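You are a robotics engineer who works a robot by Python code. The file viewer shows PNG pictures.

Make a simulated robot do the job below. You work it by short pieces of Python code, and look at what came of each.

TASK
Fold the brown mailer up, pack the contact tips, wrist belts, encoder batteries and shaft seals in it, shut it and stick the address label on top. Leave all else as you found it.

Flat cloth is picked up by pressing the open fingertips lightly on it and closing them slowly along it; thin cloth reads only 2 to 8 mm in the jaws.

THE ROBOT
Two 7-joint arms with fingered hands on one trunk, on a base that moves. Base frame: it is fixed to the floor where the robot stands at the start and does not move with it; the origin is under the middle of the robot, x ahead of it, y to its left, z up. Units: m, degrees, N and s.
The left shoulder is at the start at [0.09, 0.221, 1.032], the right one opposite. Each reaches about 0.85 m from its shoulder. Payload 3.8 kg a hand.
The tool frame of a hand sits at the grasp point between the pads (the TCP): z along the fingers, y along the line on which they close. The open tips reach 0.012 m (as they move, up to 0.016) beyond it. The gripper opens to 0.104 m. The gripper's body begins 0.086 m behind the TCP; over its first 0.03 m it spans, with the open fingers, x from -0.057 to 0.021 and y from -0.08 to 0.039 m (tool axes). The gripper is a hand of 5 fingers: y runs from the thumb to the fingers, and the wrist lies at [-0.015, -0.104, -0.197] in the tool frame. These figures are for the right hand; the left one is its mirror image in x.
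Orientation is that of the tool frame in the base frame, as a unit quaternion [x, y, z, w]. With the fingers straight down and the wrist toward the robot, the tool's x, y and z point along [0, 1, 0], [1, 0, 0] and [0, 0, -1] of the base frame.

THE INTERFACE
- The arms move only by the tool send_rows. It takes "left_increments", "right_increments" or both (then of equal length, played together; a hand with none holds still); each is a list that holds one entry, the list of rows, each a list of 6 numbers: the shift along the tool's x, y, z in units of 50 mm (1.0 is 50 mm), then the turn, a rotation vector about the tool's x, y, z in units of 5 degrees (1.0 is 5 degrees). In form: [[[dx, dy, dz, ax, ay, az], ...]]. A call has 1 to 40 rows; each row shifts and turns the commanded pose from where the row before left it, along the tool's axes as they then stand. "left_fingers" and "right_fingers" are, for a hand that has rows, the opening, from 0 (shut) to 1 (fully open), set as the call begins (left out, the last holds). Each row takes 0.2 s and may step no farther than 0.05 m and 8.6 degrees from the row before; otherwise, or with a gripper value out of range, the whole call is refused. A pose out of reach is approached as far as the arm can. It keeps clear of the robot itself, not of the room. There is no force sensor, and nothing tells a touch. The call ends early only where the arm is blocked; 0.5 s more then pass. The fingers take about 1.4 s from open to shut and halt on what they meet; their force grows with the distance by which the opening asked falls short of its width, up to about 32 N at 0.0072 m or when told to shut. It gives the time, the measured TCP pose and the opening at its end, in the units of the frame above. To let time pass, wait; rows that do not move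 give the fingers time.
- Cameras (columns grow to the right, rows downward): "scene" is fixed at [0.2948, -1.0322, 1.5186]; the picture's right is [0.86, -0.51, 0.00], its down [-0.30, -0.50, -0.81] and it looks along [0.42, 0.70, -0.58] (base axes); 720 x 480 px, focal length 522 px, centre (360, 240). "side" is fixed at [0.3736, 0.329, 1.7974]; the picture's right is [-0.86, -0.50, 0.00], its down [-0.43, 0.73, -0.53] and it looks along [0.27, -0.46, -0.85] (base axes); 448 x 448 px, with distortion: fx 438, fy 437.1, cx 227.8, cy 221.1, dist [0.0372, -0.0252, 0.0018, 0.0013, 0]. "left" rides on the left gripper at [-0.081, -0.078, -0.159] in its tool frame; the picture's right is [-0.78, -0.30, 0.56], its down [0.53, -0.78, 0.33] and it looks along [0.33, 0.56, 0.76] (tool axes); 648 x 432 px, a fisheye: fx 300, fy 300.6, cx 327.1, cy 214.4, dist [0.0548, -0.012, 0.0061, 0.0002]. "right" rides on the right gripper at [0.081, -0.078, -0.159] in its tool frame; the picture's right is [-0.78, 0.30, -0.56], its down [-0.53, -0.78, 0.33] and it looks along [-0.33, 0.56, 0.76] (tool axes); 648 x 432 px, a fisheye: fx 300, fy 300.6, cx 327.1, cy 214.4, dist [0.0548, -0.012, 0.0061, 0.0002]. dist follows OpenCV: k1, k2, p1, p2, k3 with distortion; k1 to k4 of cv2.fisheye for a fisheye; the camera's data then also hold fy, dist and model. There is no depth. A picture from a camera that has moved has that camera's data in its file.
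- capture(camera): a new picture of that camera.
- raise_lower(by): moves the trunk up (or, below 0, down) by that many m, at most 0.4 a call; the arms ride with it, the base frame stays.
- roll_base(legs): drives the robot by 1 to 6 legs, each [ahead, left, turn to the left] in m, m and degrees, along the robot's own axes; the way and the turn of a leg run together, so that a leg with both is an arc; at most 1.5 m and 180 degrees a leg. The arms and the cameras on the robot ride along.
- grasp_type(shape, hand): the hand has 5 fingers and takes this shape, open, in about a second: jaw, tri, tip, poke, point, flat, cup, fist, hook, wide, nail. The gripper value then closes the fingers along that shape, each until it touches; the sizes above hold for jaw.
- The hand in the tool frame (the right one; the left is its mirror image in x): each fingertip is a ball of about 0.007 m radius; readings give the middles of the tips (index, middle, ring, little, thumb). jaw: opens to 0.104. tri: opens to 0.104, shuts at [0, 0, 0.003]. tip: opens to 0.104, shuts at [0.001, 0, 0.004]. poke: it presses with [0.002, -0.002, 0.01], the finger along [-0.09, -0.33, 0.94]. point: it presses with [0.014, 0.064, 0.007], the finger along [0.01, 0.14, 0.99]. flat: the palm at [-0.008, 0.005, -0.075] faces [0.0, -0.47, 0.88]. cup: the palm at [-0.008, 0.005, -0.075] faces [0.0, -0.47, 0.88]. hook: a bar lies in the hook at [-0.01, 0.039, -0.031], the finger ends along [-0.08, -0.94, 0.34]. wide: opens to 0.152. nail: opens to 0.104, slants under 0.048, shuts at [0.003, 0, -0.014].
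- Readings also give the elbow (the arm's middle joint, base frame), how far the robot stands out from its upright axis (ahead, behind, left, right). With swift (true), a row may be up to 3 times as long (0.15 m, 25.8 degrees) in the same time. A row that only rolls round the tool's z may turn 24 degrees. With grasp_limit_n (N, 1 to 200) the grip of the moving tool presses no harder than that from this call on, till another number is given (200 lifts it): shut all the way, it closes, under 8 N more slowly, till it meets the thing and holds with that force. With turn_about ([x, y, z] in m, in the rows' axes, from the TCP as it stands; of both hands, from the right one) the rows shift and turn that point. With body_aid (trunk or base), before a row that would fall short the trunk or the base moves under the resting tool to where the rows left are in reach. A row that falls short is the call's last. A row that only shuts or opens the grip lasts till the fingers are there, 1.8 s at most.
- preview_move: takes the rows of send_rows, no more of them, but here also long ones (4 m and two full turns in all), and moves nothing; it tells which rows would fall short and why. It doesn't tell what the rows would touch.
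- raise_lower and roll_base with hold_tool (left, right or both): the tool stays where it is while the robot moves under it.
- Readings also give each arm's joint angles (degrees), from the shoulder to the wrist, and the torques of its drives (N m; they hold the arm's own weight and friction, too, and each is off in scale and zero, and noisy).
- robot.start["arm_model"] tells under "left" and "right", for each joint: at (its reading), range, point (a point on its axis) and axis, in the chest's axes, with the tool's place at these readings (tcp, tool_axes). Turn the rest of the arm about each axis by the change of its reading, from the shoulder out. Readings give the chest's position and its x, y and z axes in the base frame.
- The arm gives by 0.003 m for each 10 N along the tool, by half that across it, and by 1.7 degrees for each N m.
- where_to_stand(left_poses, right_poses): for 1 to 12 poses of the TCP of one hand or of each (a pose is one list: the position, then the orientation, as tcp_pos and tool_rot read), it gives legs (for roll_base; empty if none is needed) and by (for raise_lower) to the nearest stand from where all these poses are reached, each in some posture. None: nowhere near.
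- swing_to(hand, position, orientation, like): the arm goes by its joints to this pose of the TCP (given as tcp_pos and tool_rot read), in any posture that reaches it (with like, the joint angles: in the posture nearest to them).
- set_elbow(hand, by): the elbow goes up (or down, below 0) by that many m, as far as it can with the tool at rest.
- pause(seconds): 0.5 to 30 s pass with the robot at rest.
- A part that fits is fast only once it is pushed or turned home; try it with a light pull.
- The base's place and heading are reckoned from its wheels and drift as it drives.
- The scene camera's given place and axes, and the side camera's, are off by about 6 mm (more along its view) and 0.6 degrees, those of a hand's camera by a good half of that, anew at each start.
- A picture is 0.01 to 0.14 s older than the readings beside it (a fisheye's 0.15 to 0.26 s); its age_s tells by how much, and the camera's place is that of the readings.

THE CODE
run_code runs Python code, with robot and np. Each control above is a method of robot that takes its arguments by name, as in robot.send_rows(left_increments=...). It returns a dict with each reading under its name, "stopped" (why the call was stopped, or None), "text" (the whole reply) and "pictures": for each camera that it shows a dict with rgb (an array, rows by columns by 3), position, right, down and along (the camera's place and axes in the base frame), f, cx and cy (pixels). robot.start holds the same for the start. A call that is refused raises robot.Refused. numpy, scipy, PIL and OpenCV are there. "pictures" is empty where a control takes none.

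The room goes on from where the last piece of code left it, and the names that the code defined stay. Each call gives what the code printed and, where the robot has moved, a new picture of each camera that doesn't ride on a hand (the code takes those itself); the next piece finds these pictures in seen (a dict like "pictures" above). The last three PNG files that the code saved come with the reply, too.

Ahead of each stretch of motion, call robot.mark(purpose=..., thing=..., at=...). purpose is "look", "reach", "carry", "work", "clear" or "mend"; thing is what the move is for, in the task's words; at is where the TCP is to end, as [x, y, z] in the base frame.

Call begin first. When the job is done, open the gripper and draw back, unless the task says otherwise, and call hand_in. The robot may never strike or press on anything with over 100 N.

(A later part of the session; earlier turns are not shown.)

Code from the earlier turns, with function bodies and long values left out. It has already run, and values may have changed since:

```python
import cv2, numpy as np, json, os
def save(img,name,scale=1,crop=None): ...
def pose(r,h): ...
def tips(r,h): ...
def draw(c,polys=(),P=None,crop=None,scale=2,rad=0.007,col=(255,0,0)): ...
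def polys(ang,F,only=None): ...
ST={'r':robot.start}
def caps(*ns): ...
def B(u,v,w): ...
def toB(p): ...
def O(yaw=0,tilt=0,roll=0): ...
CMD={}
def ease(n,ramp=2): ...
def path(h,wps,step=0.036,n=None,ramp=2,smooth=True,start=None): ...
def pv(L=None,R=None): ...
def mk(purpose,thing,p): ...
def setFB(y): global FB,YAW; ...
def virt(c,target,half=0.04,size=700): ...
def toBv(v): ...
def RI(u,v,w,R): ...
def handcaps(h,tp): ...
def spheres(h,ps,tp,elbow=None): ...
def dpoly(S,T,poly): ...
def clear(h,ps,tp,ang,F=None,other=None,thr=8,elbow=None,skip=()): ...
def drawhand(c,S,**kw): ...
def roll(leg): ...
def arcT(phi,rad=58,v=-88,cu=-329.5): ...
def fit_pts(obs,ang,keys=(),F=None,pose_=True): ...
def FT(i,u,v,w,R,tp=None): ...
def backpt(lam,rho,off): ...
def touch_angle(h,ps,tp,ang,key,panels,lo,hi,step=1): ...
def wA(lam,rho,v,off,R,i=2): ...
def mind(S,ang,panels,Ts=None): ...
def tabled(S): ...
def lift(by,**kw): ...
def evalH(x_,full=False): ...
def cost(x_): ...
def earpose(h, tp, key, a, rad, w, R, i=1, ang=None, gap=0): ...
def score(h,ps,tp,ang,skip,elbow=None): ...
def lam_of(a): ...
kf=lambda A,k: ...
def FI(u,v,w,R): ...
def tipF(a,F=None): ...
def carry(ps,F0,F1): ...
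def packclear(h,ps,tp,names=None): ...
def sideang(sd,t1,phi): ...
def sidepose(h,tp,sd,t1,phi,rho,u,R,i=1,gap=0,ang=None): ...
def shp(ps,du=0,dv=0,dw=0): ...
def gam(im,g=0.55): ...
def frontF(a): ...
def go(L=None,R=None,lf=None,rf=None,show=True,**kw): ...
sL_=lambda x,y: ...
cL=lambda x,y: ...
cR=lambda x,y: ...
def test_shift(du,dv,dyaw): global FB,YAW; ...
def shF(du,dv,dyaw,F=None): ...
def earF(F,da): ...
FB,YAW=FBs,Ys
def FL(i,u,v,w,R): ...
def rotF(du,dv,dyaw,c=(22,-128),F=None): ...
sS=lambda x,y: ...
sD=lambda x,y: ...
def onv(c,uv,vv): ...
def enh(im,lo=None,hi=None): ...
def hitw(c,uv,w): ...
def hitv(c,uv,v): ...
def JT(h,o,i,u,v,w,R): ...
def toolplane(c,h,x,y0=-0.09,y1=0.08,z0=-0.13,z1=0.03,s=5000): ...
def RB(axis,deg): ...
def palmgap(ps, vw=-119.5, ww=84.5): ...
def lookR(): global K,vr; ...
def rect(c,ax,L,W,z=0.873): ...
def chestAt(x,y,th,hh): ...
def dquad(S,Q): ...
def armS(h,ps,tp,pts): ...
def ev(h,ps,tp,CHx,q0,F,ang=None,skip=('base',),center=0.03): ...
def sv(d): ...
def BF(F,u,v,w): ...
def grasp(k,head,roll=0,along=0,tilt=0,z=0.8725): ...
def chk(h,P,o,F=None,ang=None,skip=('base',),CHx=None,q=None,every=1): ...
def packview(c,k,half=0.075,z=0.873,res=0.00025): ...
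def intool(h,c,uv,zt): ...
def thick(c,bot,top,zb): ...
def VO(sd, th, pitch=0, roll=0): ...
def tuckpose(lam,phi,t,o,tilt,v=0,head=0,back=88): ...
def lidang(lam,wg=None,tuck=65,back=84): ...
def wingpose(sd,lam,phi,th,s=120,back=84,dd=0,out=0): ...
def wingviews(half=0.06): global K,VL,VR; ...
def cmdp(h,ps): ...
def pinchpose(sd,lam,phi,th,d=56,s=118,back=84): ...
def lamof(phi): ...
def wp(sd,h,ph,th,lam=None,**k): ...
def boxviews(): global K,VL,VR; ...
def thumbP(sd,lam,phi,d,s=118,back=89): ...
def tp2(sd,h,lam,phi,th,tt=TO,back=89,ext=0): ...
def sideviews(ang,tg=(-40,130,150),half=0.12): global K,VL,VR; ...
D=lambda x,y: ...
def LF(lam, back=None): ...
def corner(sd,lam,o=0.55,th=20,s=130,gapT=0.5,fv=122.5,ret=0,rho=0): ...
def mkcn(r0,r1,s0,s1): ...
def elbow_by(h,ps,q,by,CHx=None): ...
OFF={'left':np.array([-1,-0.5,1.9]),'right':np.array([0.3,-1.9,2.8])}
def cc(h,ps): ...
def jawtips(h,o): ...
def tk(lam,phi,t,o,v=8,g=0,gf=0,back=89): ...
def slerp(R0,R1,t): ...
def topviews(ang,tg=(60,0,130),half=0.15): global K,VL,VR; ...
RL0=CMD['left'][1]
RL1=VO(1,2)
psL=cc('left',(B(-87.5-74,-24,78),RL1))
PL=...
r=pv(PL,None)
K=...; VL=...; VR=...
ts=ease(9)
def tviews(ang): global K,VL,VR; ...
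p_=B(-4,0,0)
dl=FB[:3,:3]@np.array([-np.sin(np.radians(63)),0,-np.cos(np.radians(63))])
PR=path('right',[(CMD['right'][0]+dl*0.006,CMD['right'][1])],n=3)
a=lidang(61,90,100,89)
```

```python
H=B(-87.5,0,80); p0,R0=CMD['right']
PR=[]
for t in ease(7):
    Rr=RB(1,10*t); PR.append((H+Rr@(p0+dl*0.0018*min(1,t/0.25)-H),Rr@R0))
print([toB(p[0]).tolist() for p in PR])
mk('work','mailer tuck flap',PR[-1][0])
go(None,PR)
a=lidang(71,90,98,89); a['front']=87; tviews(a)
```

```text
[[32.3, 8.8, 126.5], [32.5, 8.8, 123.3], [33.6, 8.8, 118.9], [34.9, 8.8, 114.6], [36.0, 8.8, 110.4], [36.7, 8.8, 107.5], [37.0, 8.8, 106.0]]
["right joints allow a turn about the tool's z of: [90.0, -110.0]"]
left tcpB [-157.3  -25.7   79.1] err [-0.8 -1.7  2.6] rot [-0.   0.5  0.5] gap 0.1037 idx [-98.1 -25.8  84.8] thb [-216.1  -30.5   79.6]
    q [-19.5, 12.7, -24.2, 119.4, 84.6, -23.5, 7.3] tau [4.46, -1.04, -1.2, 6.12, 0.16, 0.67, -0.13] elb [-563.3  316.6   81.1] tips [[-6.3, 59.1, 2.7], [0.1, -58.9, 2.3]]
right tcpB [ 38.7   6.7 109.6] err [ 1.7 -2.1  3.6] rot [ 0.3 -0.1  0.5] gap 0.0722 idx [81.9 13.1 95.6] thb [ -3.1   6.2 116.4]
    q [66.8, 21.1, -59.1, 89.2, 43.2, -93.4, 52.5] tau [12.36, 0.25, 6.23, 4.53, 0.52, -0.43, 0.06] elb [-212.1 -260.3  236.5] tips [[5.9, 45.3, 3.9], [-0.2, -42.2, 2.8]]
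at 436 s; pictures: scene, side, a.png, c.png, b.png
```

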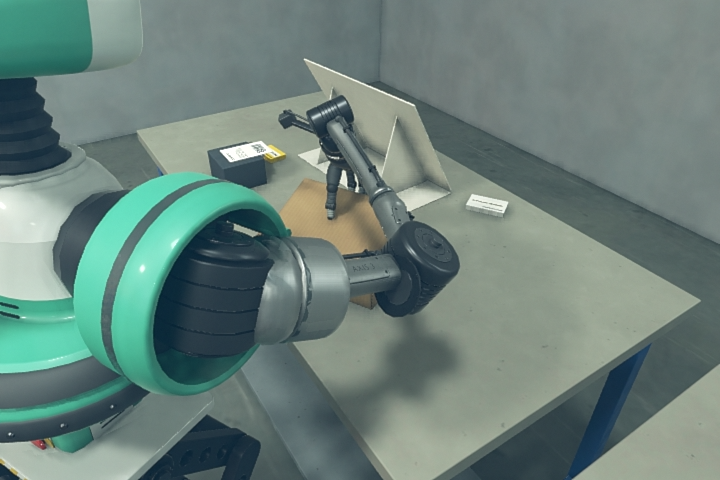

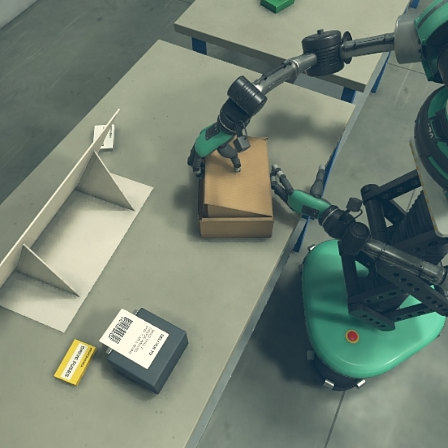

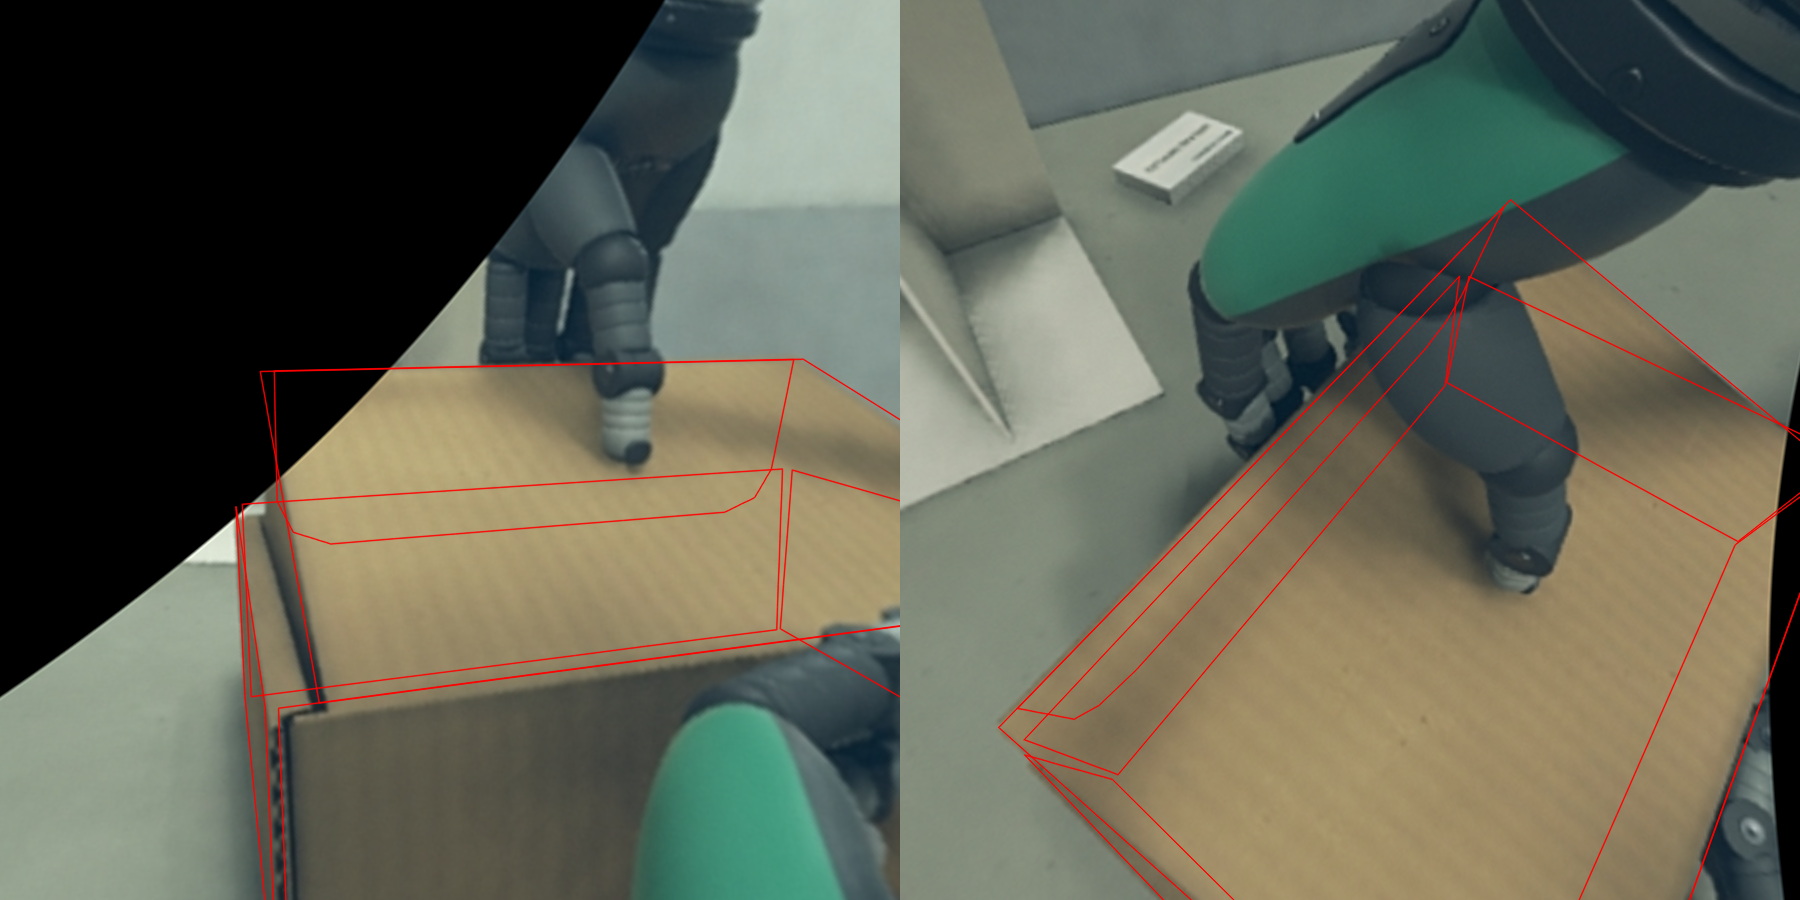

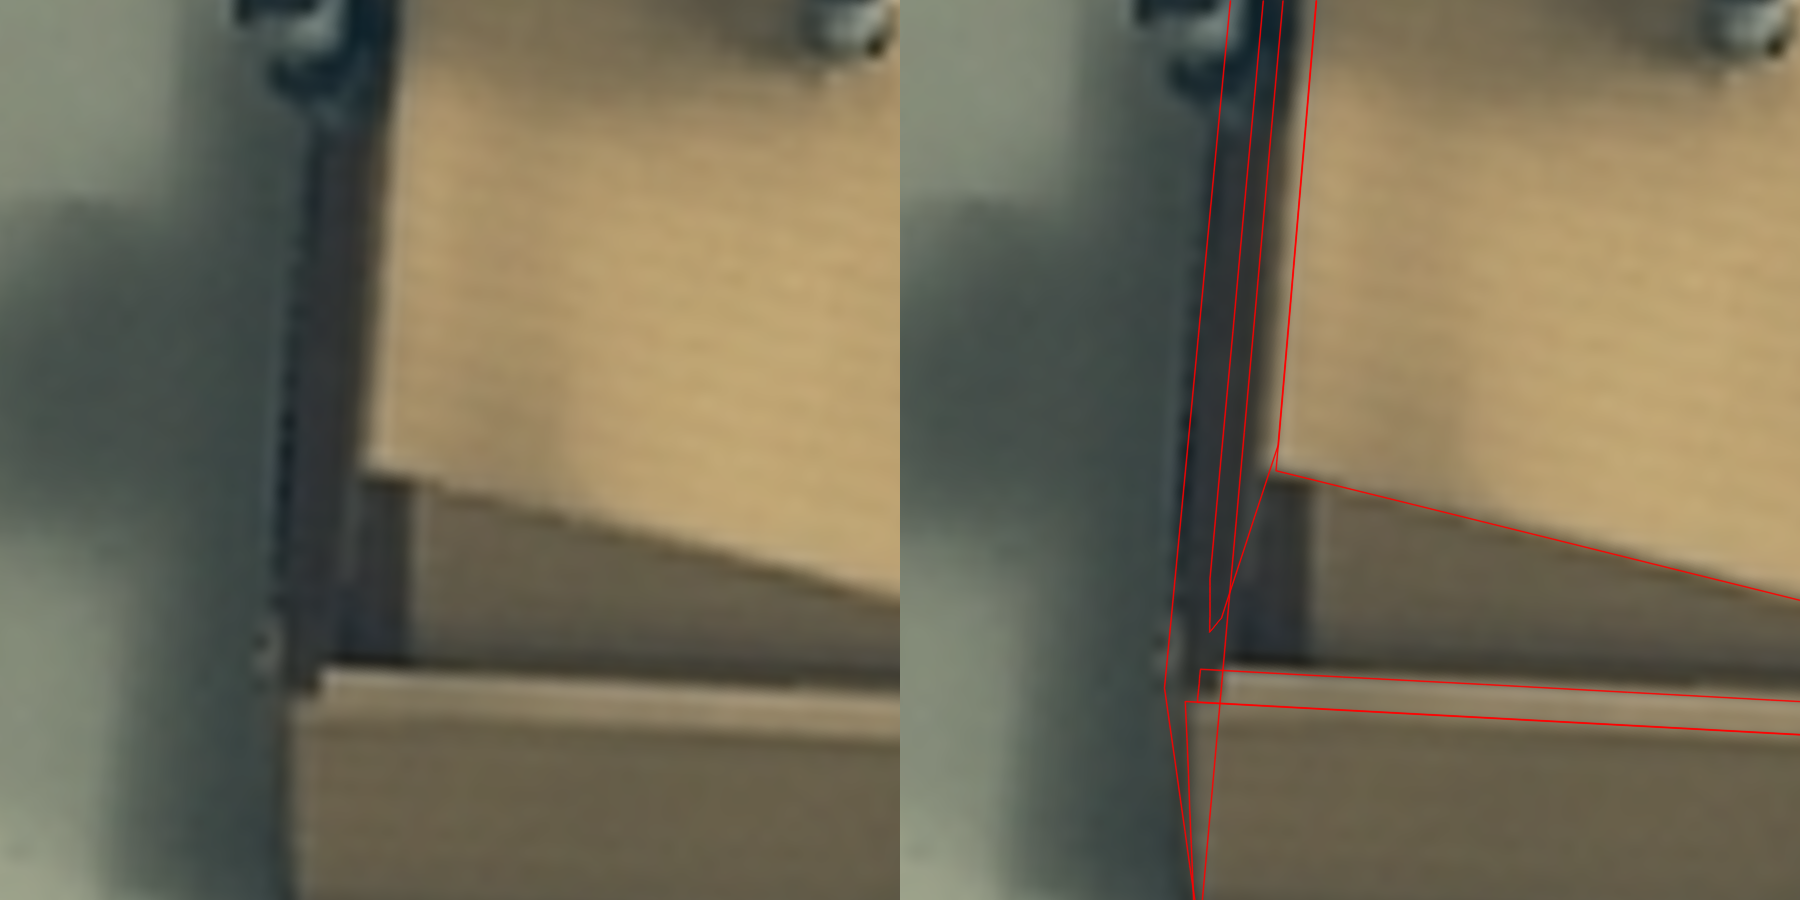

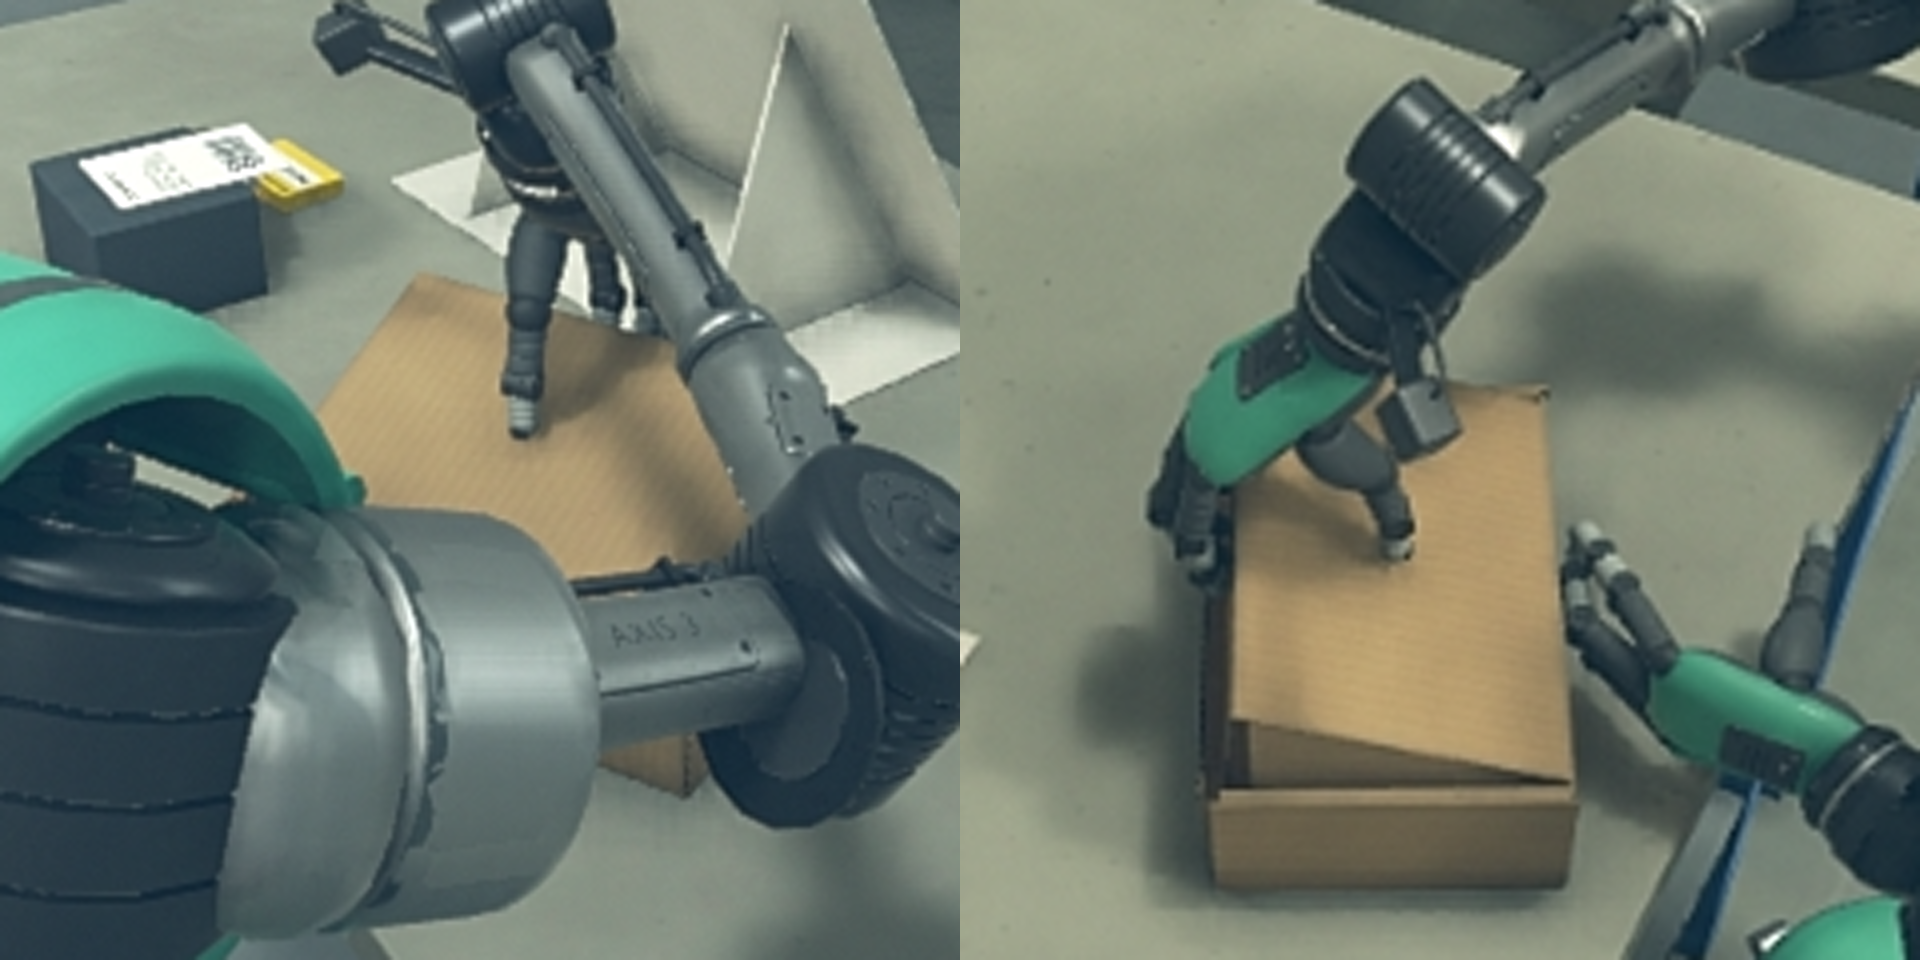

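```python
p_=B(-1.3,0,0); setFB([p_[0],p_[1],YAW])
tpR=np.array(ST['r']['right_fingertips']); p0,R0=CMD['right']
tl0=np.degrees(np.arcsin(R0[2,1])); print(tl0, (np.linalg.inv(LF(71.5))@np.r_[tips(ST['r'],'right')[4],1]*1000).round(1))
OFF['right']=np.array([0.5,-1.5,3.0])
def thp(lam,s,tl,n=8.5,v=6):
    R=O(0,tl); return cc('right',((LF(lam)@np.array([s/1000,v/1000,n/1000,1]))[:3]-R@tpR[4],R))
PR=[thp(71.5+8.5*t,92+5*t,tl0+(3-tl0)*t) for t in ease(7)]
print([toB(p[0]).tolist() for p in PR], toB(p0))
mk('work','mailer lid',thp(91,100,8)[0])
go(None,PR)
e=(pose(ST['r'],'right')[0]-CMD['right'][0])[2]*1000
if e<7.5 and not ST['r']['stopped']:
    go(None,[thp(80+7*t,97+2*t,3+4*t) for t in ease(5)])
a=lidang(87,90,90,89); a['front']=87; tviews(a)
```

```text
-13.111844908091959 [  91.2    6.2    7.9 1000. ]
[[40.8, 7.7, 107.4], [42.4, 7.7, 107.5], [44.5, 7.7, 107.6], [46.5, 7.7, 107.5], [48.3, 7.7, 107.4], [49.3, 7.7, 107.3], [49.8, 7.7, 107.2]] [ 38.3   8.8 106. ]
["right joints allow a turn about the tool's z of: [120.0, -140.0]"]
left tcpB [-155.8  -25.3   79.3] err [-0.6 -1.3  2.8] rot [-0.   0.4  0.5] gap 0.1038 idx [-96.6 -25.4  85.2] thb [-214.6  -30.2   79.6]
    q [-19.4, 12.7, -24.2, 119.3, 84.7, -23.6, 7.2] tau [3.57, -0.99, -1.78, 6.4, 0.14, 0.02, -0.07] elb [-562.   316.6   81.1] tips [[-6.3, 59.1, 2.7], [0.1, -58.9, 2.3]]
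right tcpB [ 48.8   7.8 111.4] err [-1.1  0.1  4.2] rot [0.2 0.8 0.1] gap 0.0746 idx [ 92.2  13.3 109.6] thb [  3.1   7.7 106.8]
    q [63.2, 26.1, -62.1, 100.4, 29.6, -86.6, 59.3] tau [12.85, 1.13, 7.27, 3.42, -0.61, 0.43, 0.08] elb [-228.6 -281.6  225.3] tips [[5.4, 43.4, 3.5], [0.0, -45.8, 2.8]]
["right joints allow a turn about the tool's z of: [130.0, -150.0]"]
left tcpB [-155.9  -25.5   79.3] err [-0.7 -1.5  2.8] rot [-0.   0.4  0.5] gap 0.1038 idx [-96.7 -25.6  85.2] thb [-214.7  -30.4   79.6]
    q [-19.4, 12.7, -24.2, 119.3, 84.7, -23.6, 7.2] tau [3.28, -0.73, -1.85, 6.86, 0.1, 0.08, -0.15] elb [-562.   316.6   81.1] tips [[-6.3, 59.1, 2.7], [0.1, -58.9, 2.3]]
right tcpB [ 52.8   8.1 102.8] err [-0.9  0.4  4.2] rot [0.5 0.7 0.4] gap 0.0732 idx [ 96.3  13.8 104.2] thb [11.3  7.  94.9]
    q [61.6, 27.1, -63.5, 101.8, 24.7, -83.5, 61.3] tau [12.66, 1.01, 7.38, 3.6, -0.67, 0.57, 0.14] elb [-232.8 -287.   219.2] tips [[5.4, 43.4, 3.5], [-0.9, -42.2, 3.3]]
at 439 s; pictures: scene, side, a.png, c.png, b.png
```

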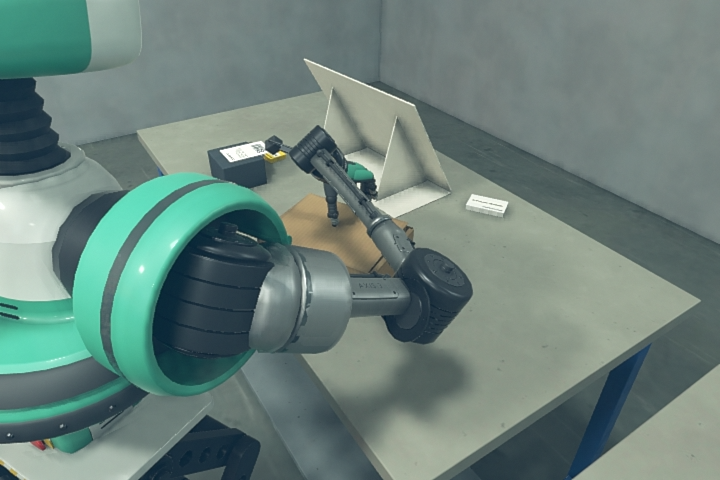

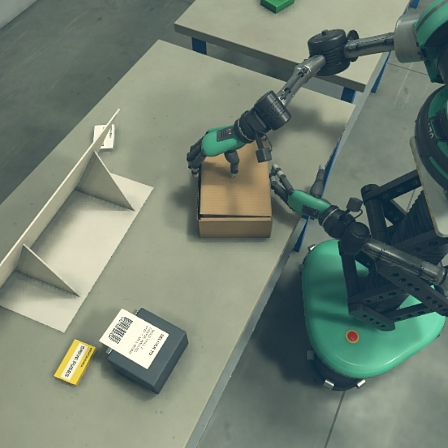

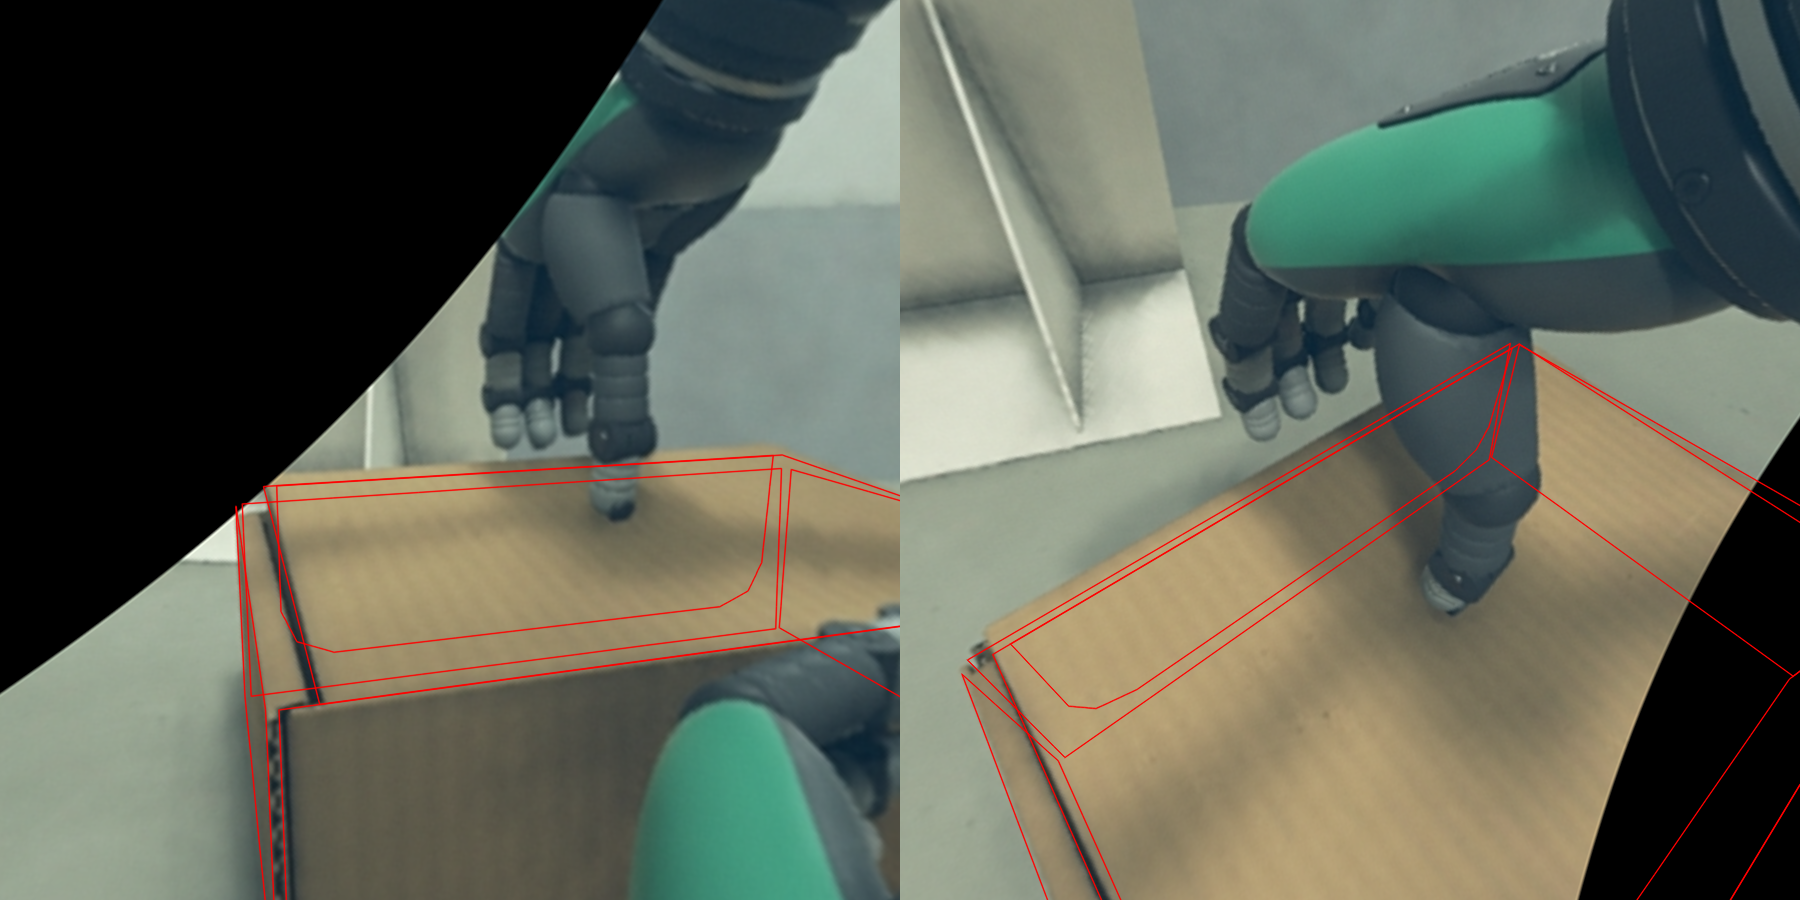

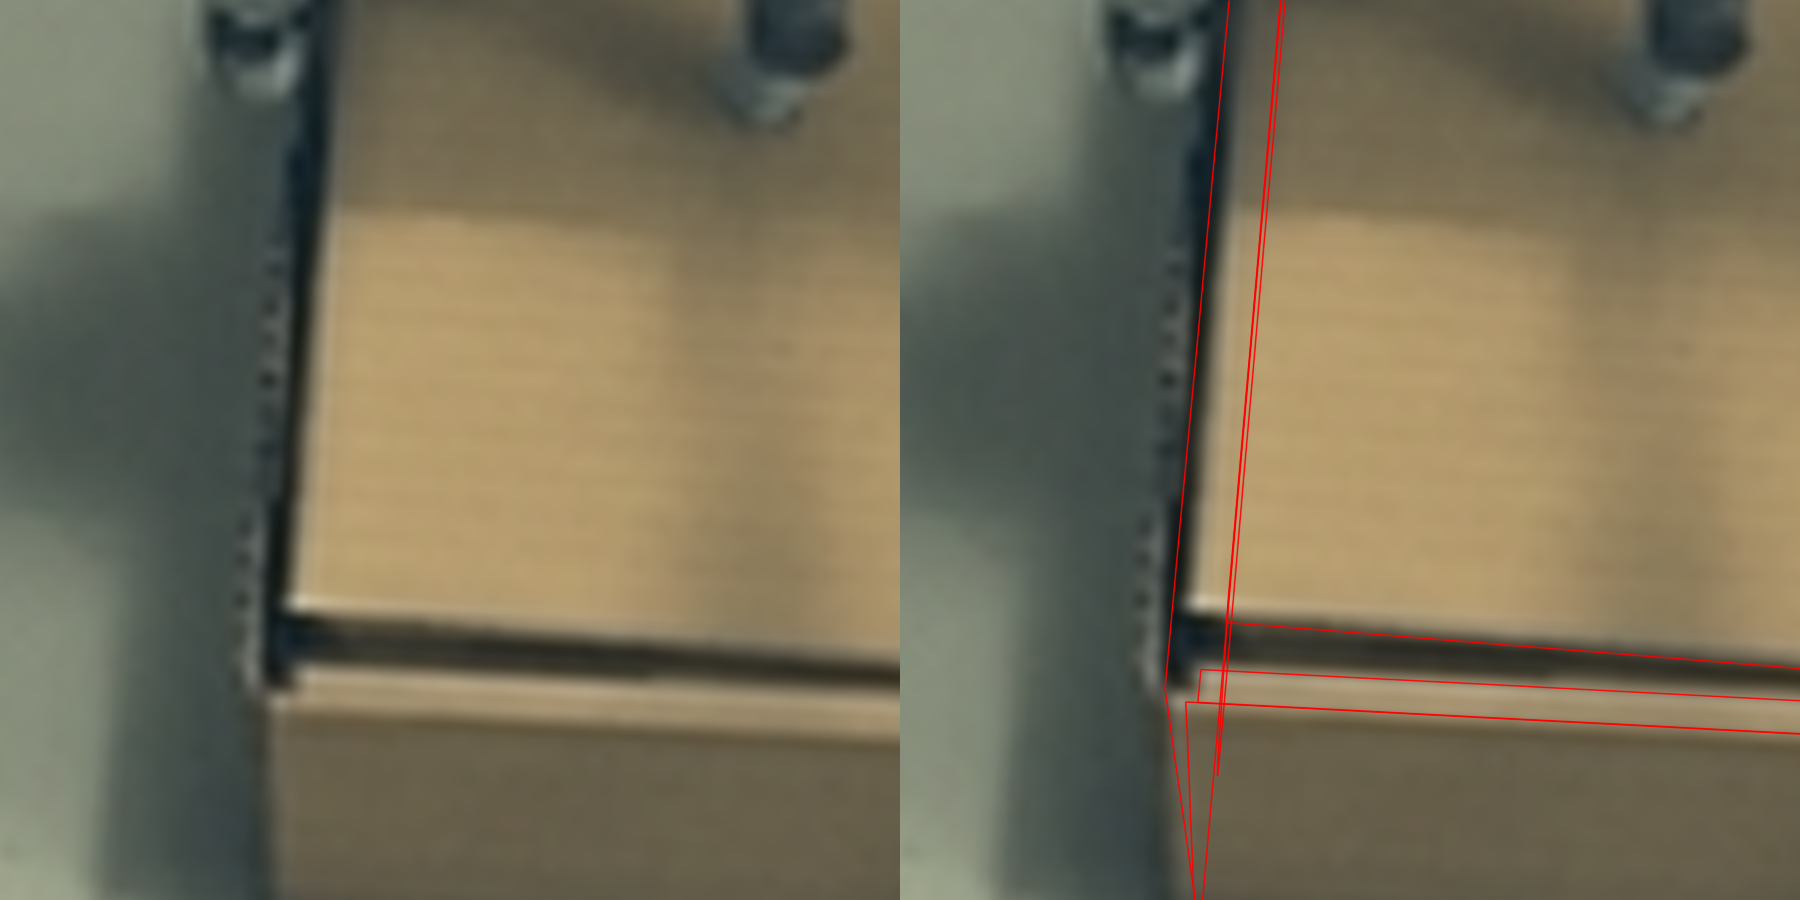

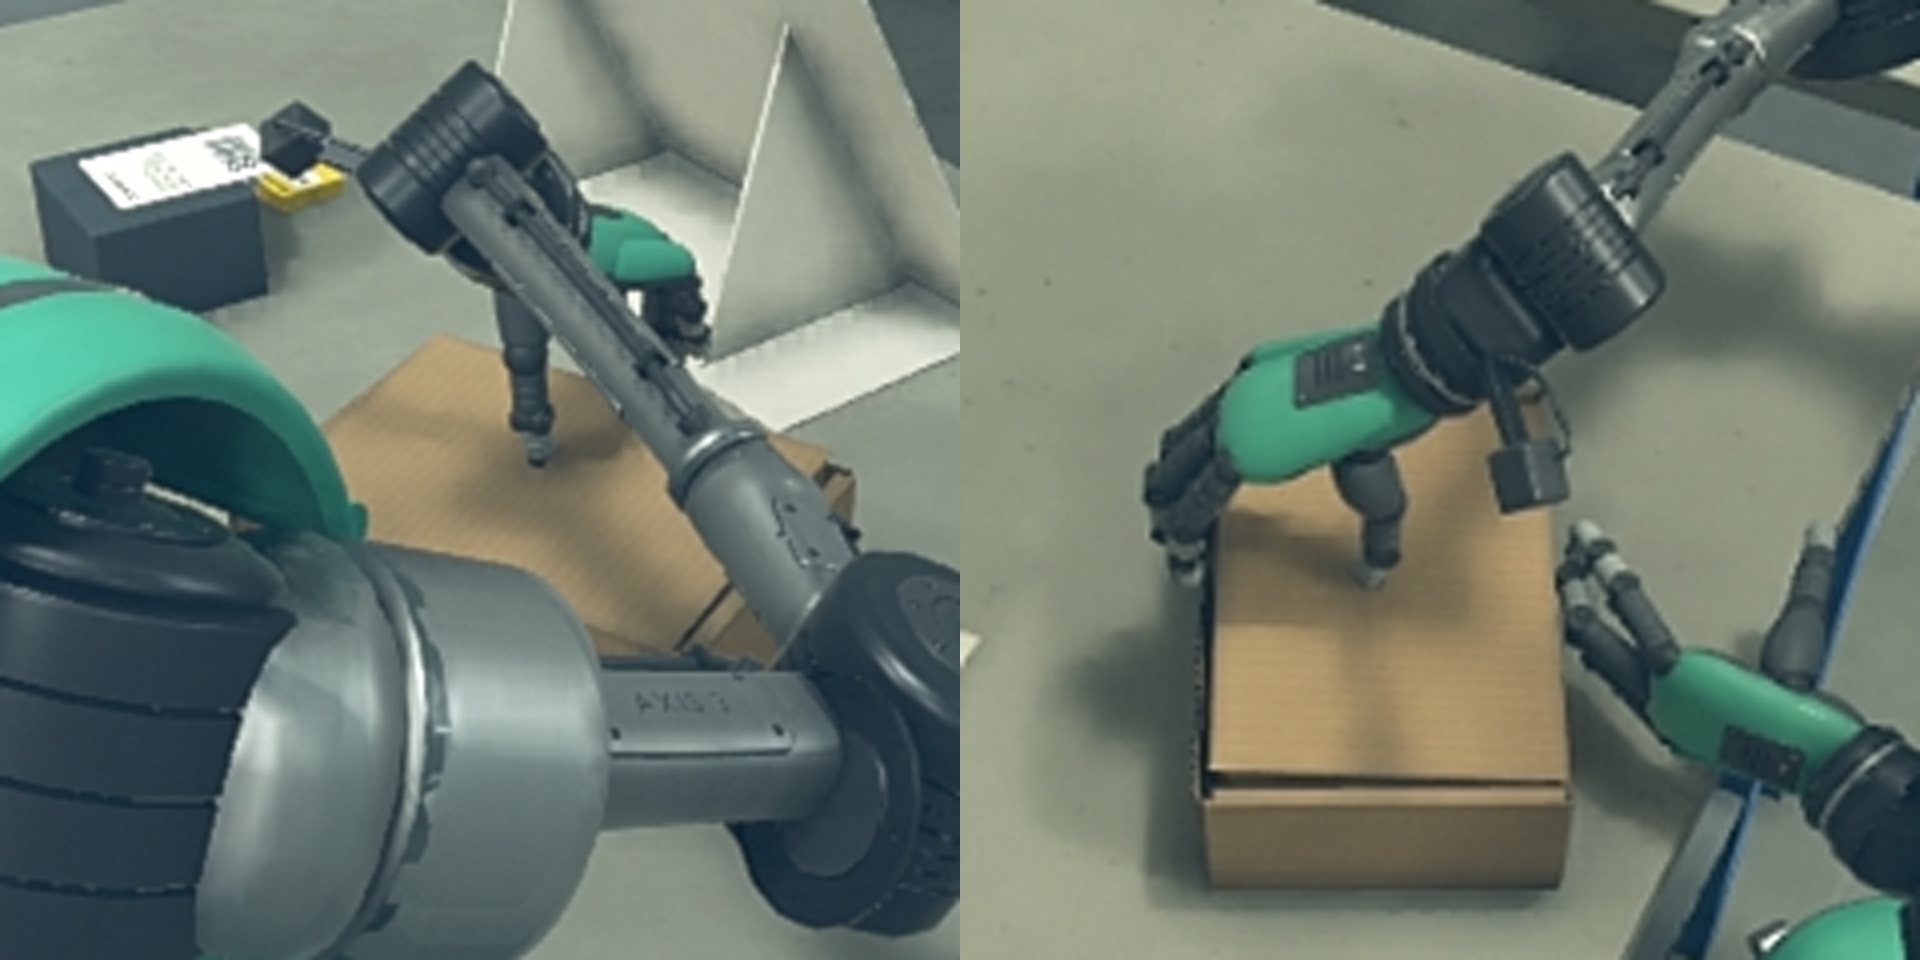

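```python
p_=B(3,0,0); setFB([p_[0],p_[1],YAW])
p0,R0=CMD['right']; R1=O(0,9); pt=p0+R0@tpR[4]+np.array([0,0,-0.0115])
PR=path('right',[(pt-R1@tpR[4],R1)],n=6)
mk('work','mailer lid',PR[-1][0])
go(None,PR+[PR[-1]]*3)
a=lidang(91,90,90,89); a['front']=87; tviews(a)
```

```text
["right joints allow a turn about the tool's z of: [140.0, -160.0]"]
left tcpB [-158.5  -26.    79. ] err [-0.3 -2.   2.5] rot [-0.   0.4  0.5] gap 0.1038 idx [-99.3 -26.1  84.9] thb [-217.2  -30.9   79.3]
    q [-19.4, 12.7, -24.2, 119.3, 84.7, -23.6, 7.2] tau [3.36, -1.16, -1.86, 6.25, 0.12, 0.02, -0.11] elb [-565.   316.6   81.1] tips [[-6.3, 59.1, 2.7], [0.1, -58.9, 2.3]]
right tcpB [49.9  7.5 96.3] err [-0.6 -0.2  7.8] rot [0.4 0.5 0.5] gap 0.0713 idx [93.2 13.3 99.3] thb [ 7.1  7.  87.2]
    q [60.2, 27.9, -64.3, 102.7, 21.8, -81.6, 62.4] tau [9.69, 0.12, 4.79, 2.87, 0.1, 0.2, 0.08] elb [-241.8 -292.5  213.2] tips [[5.4, 43.4, 3.5], [-0.2, -43.6, 2.7]]
at 441 s; pictures: scene, side, a.png, c.png, b.png
```

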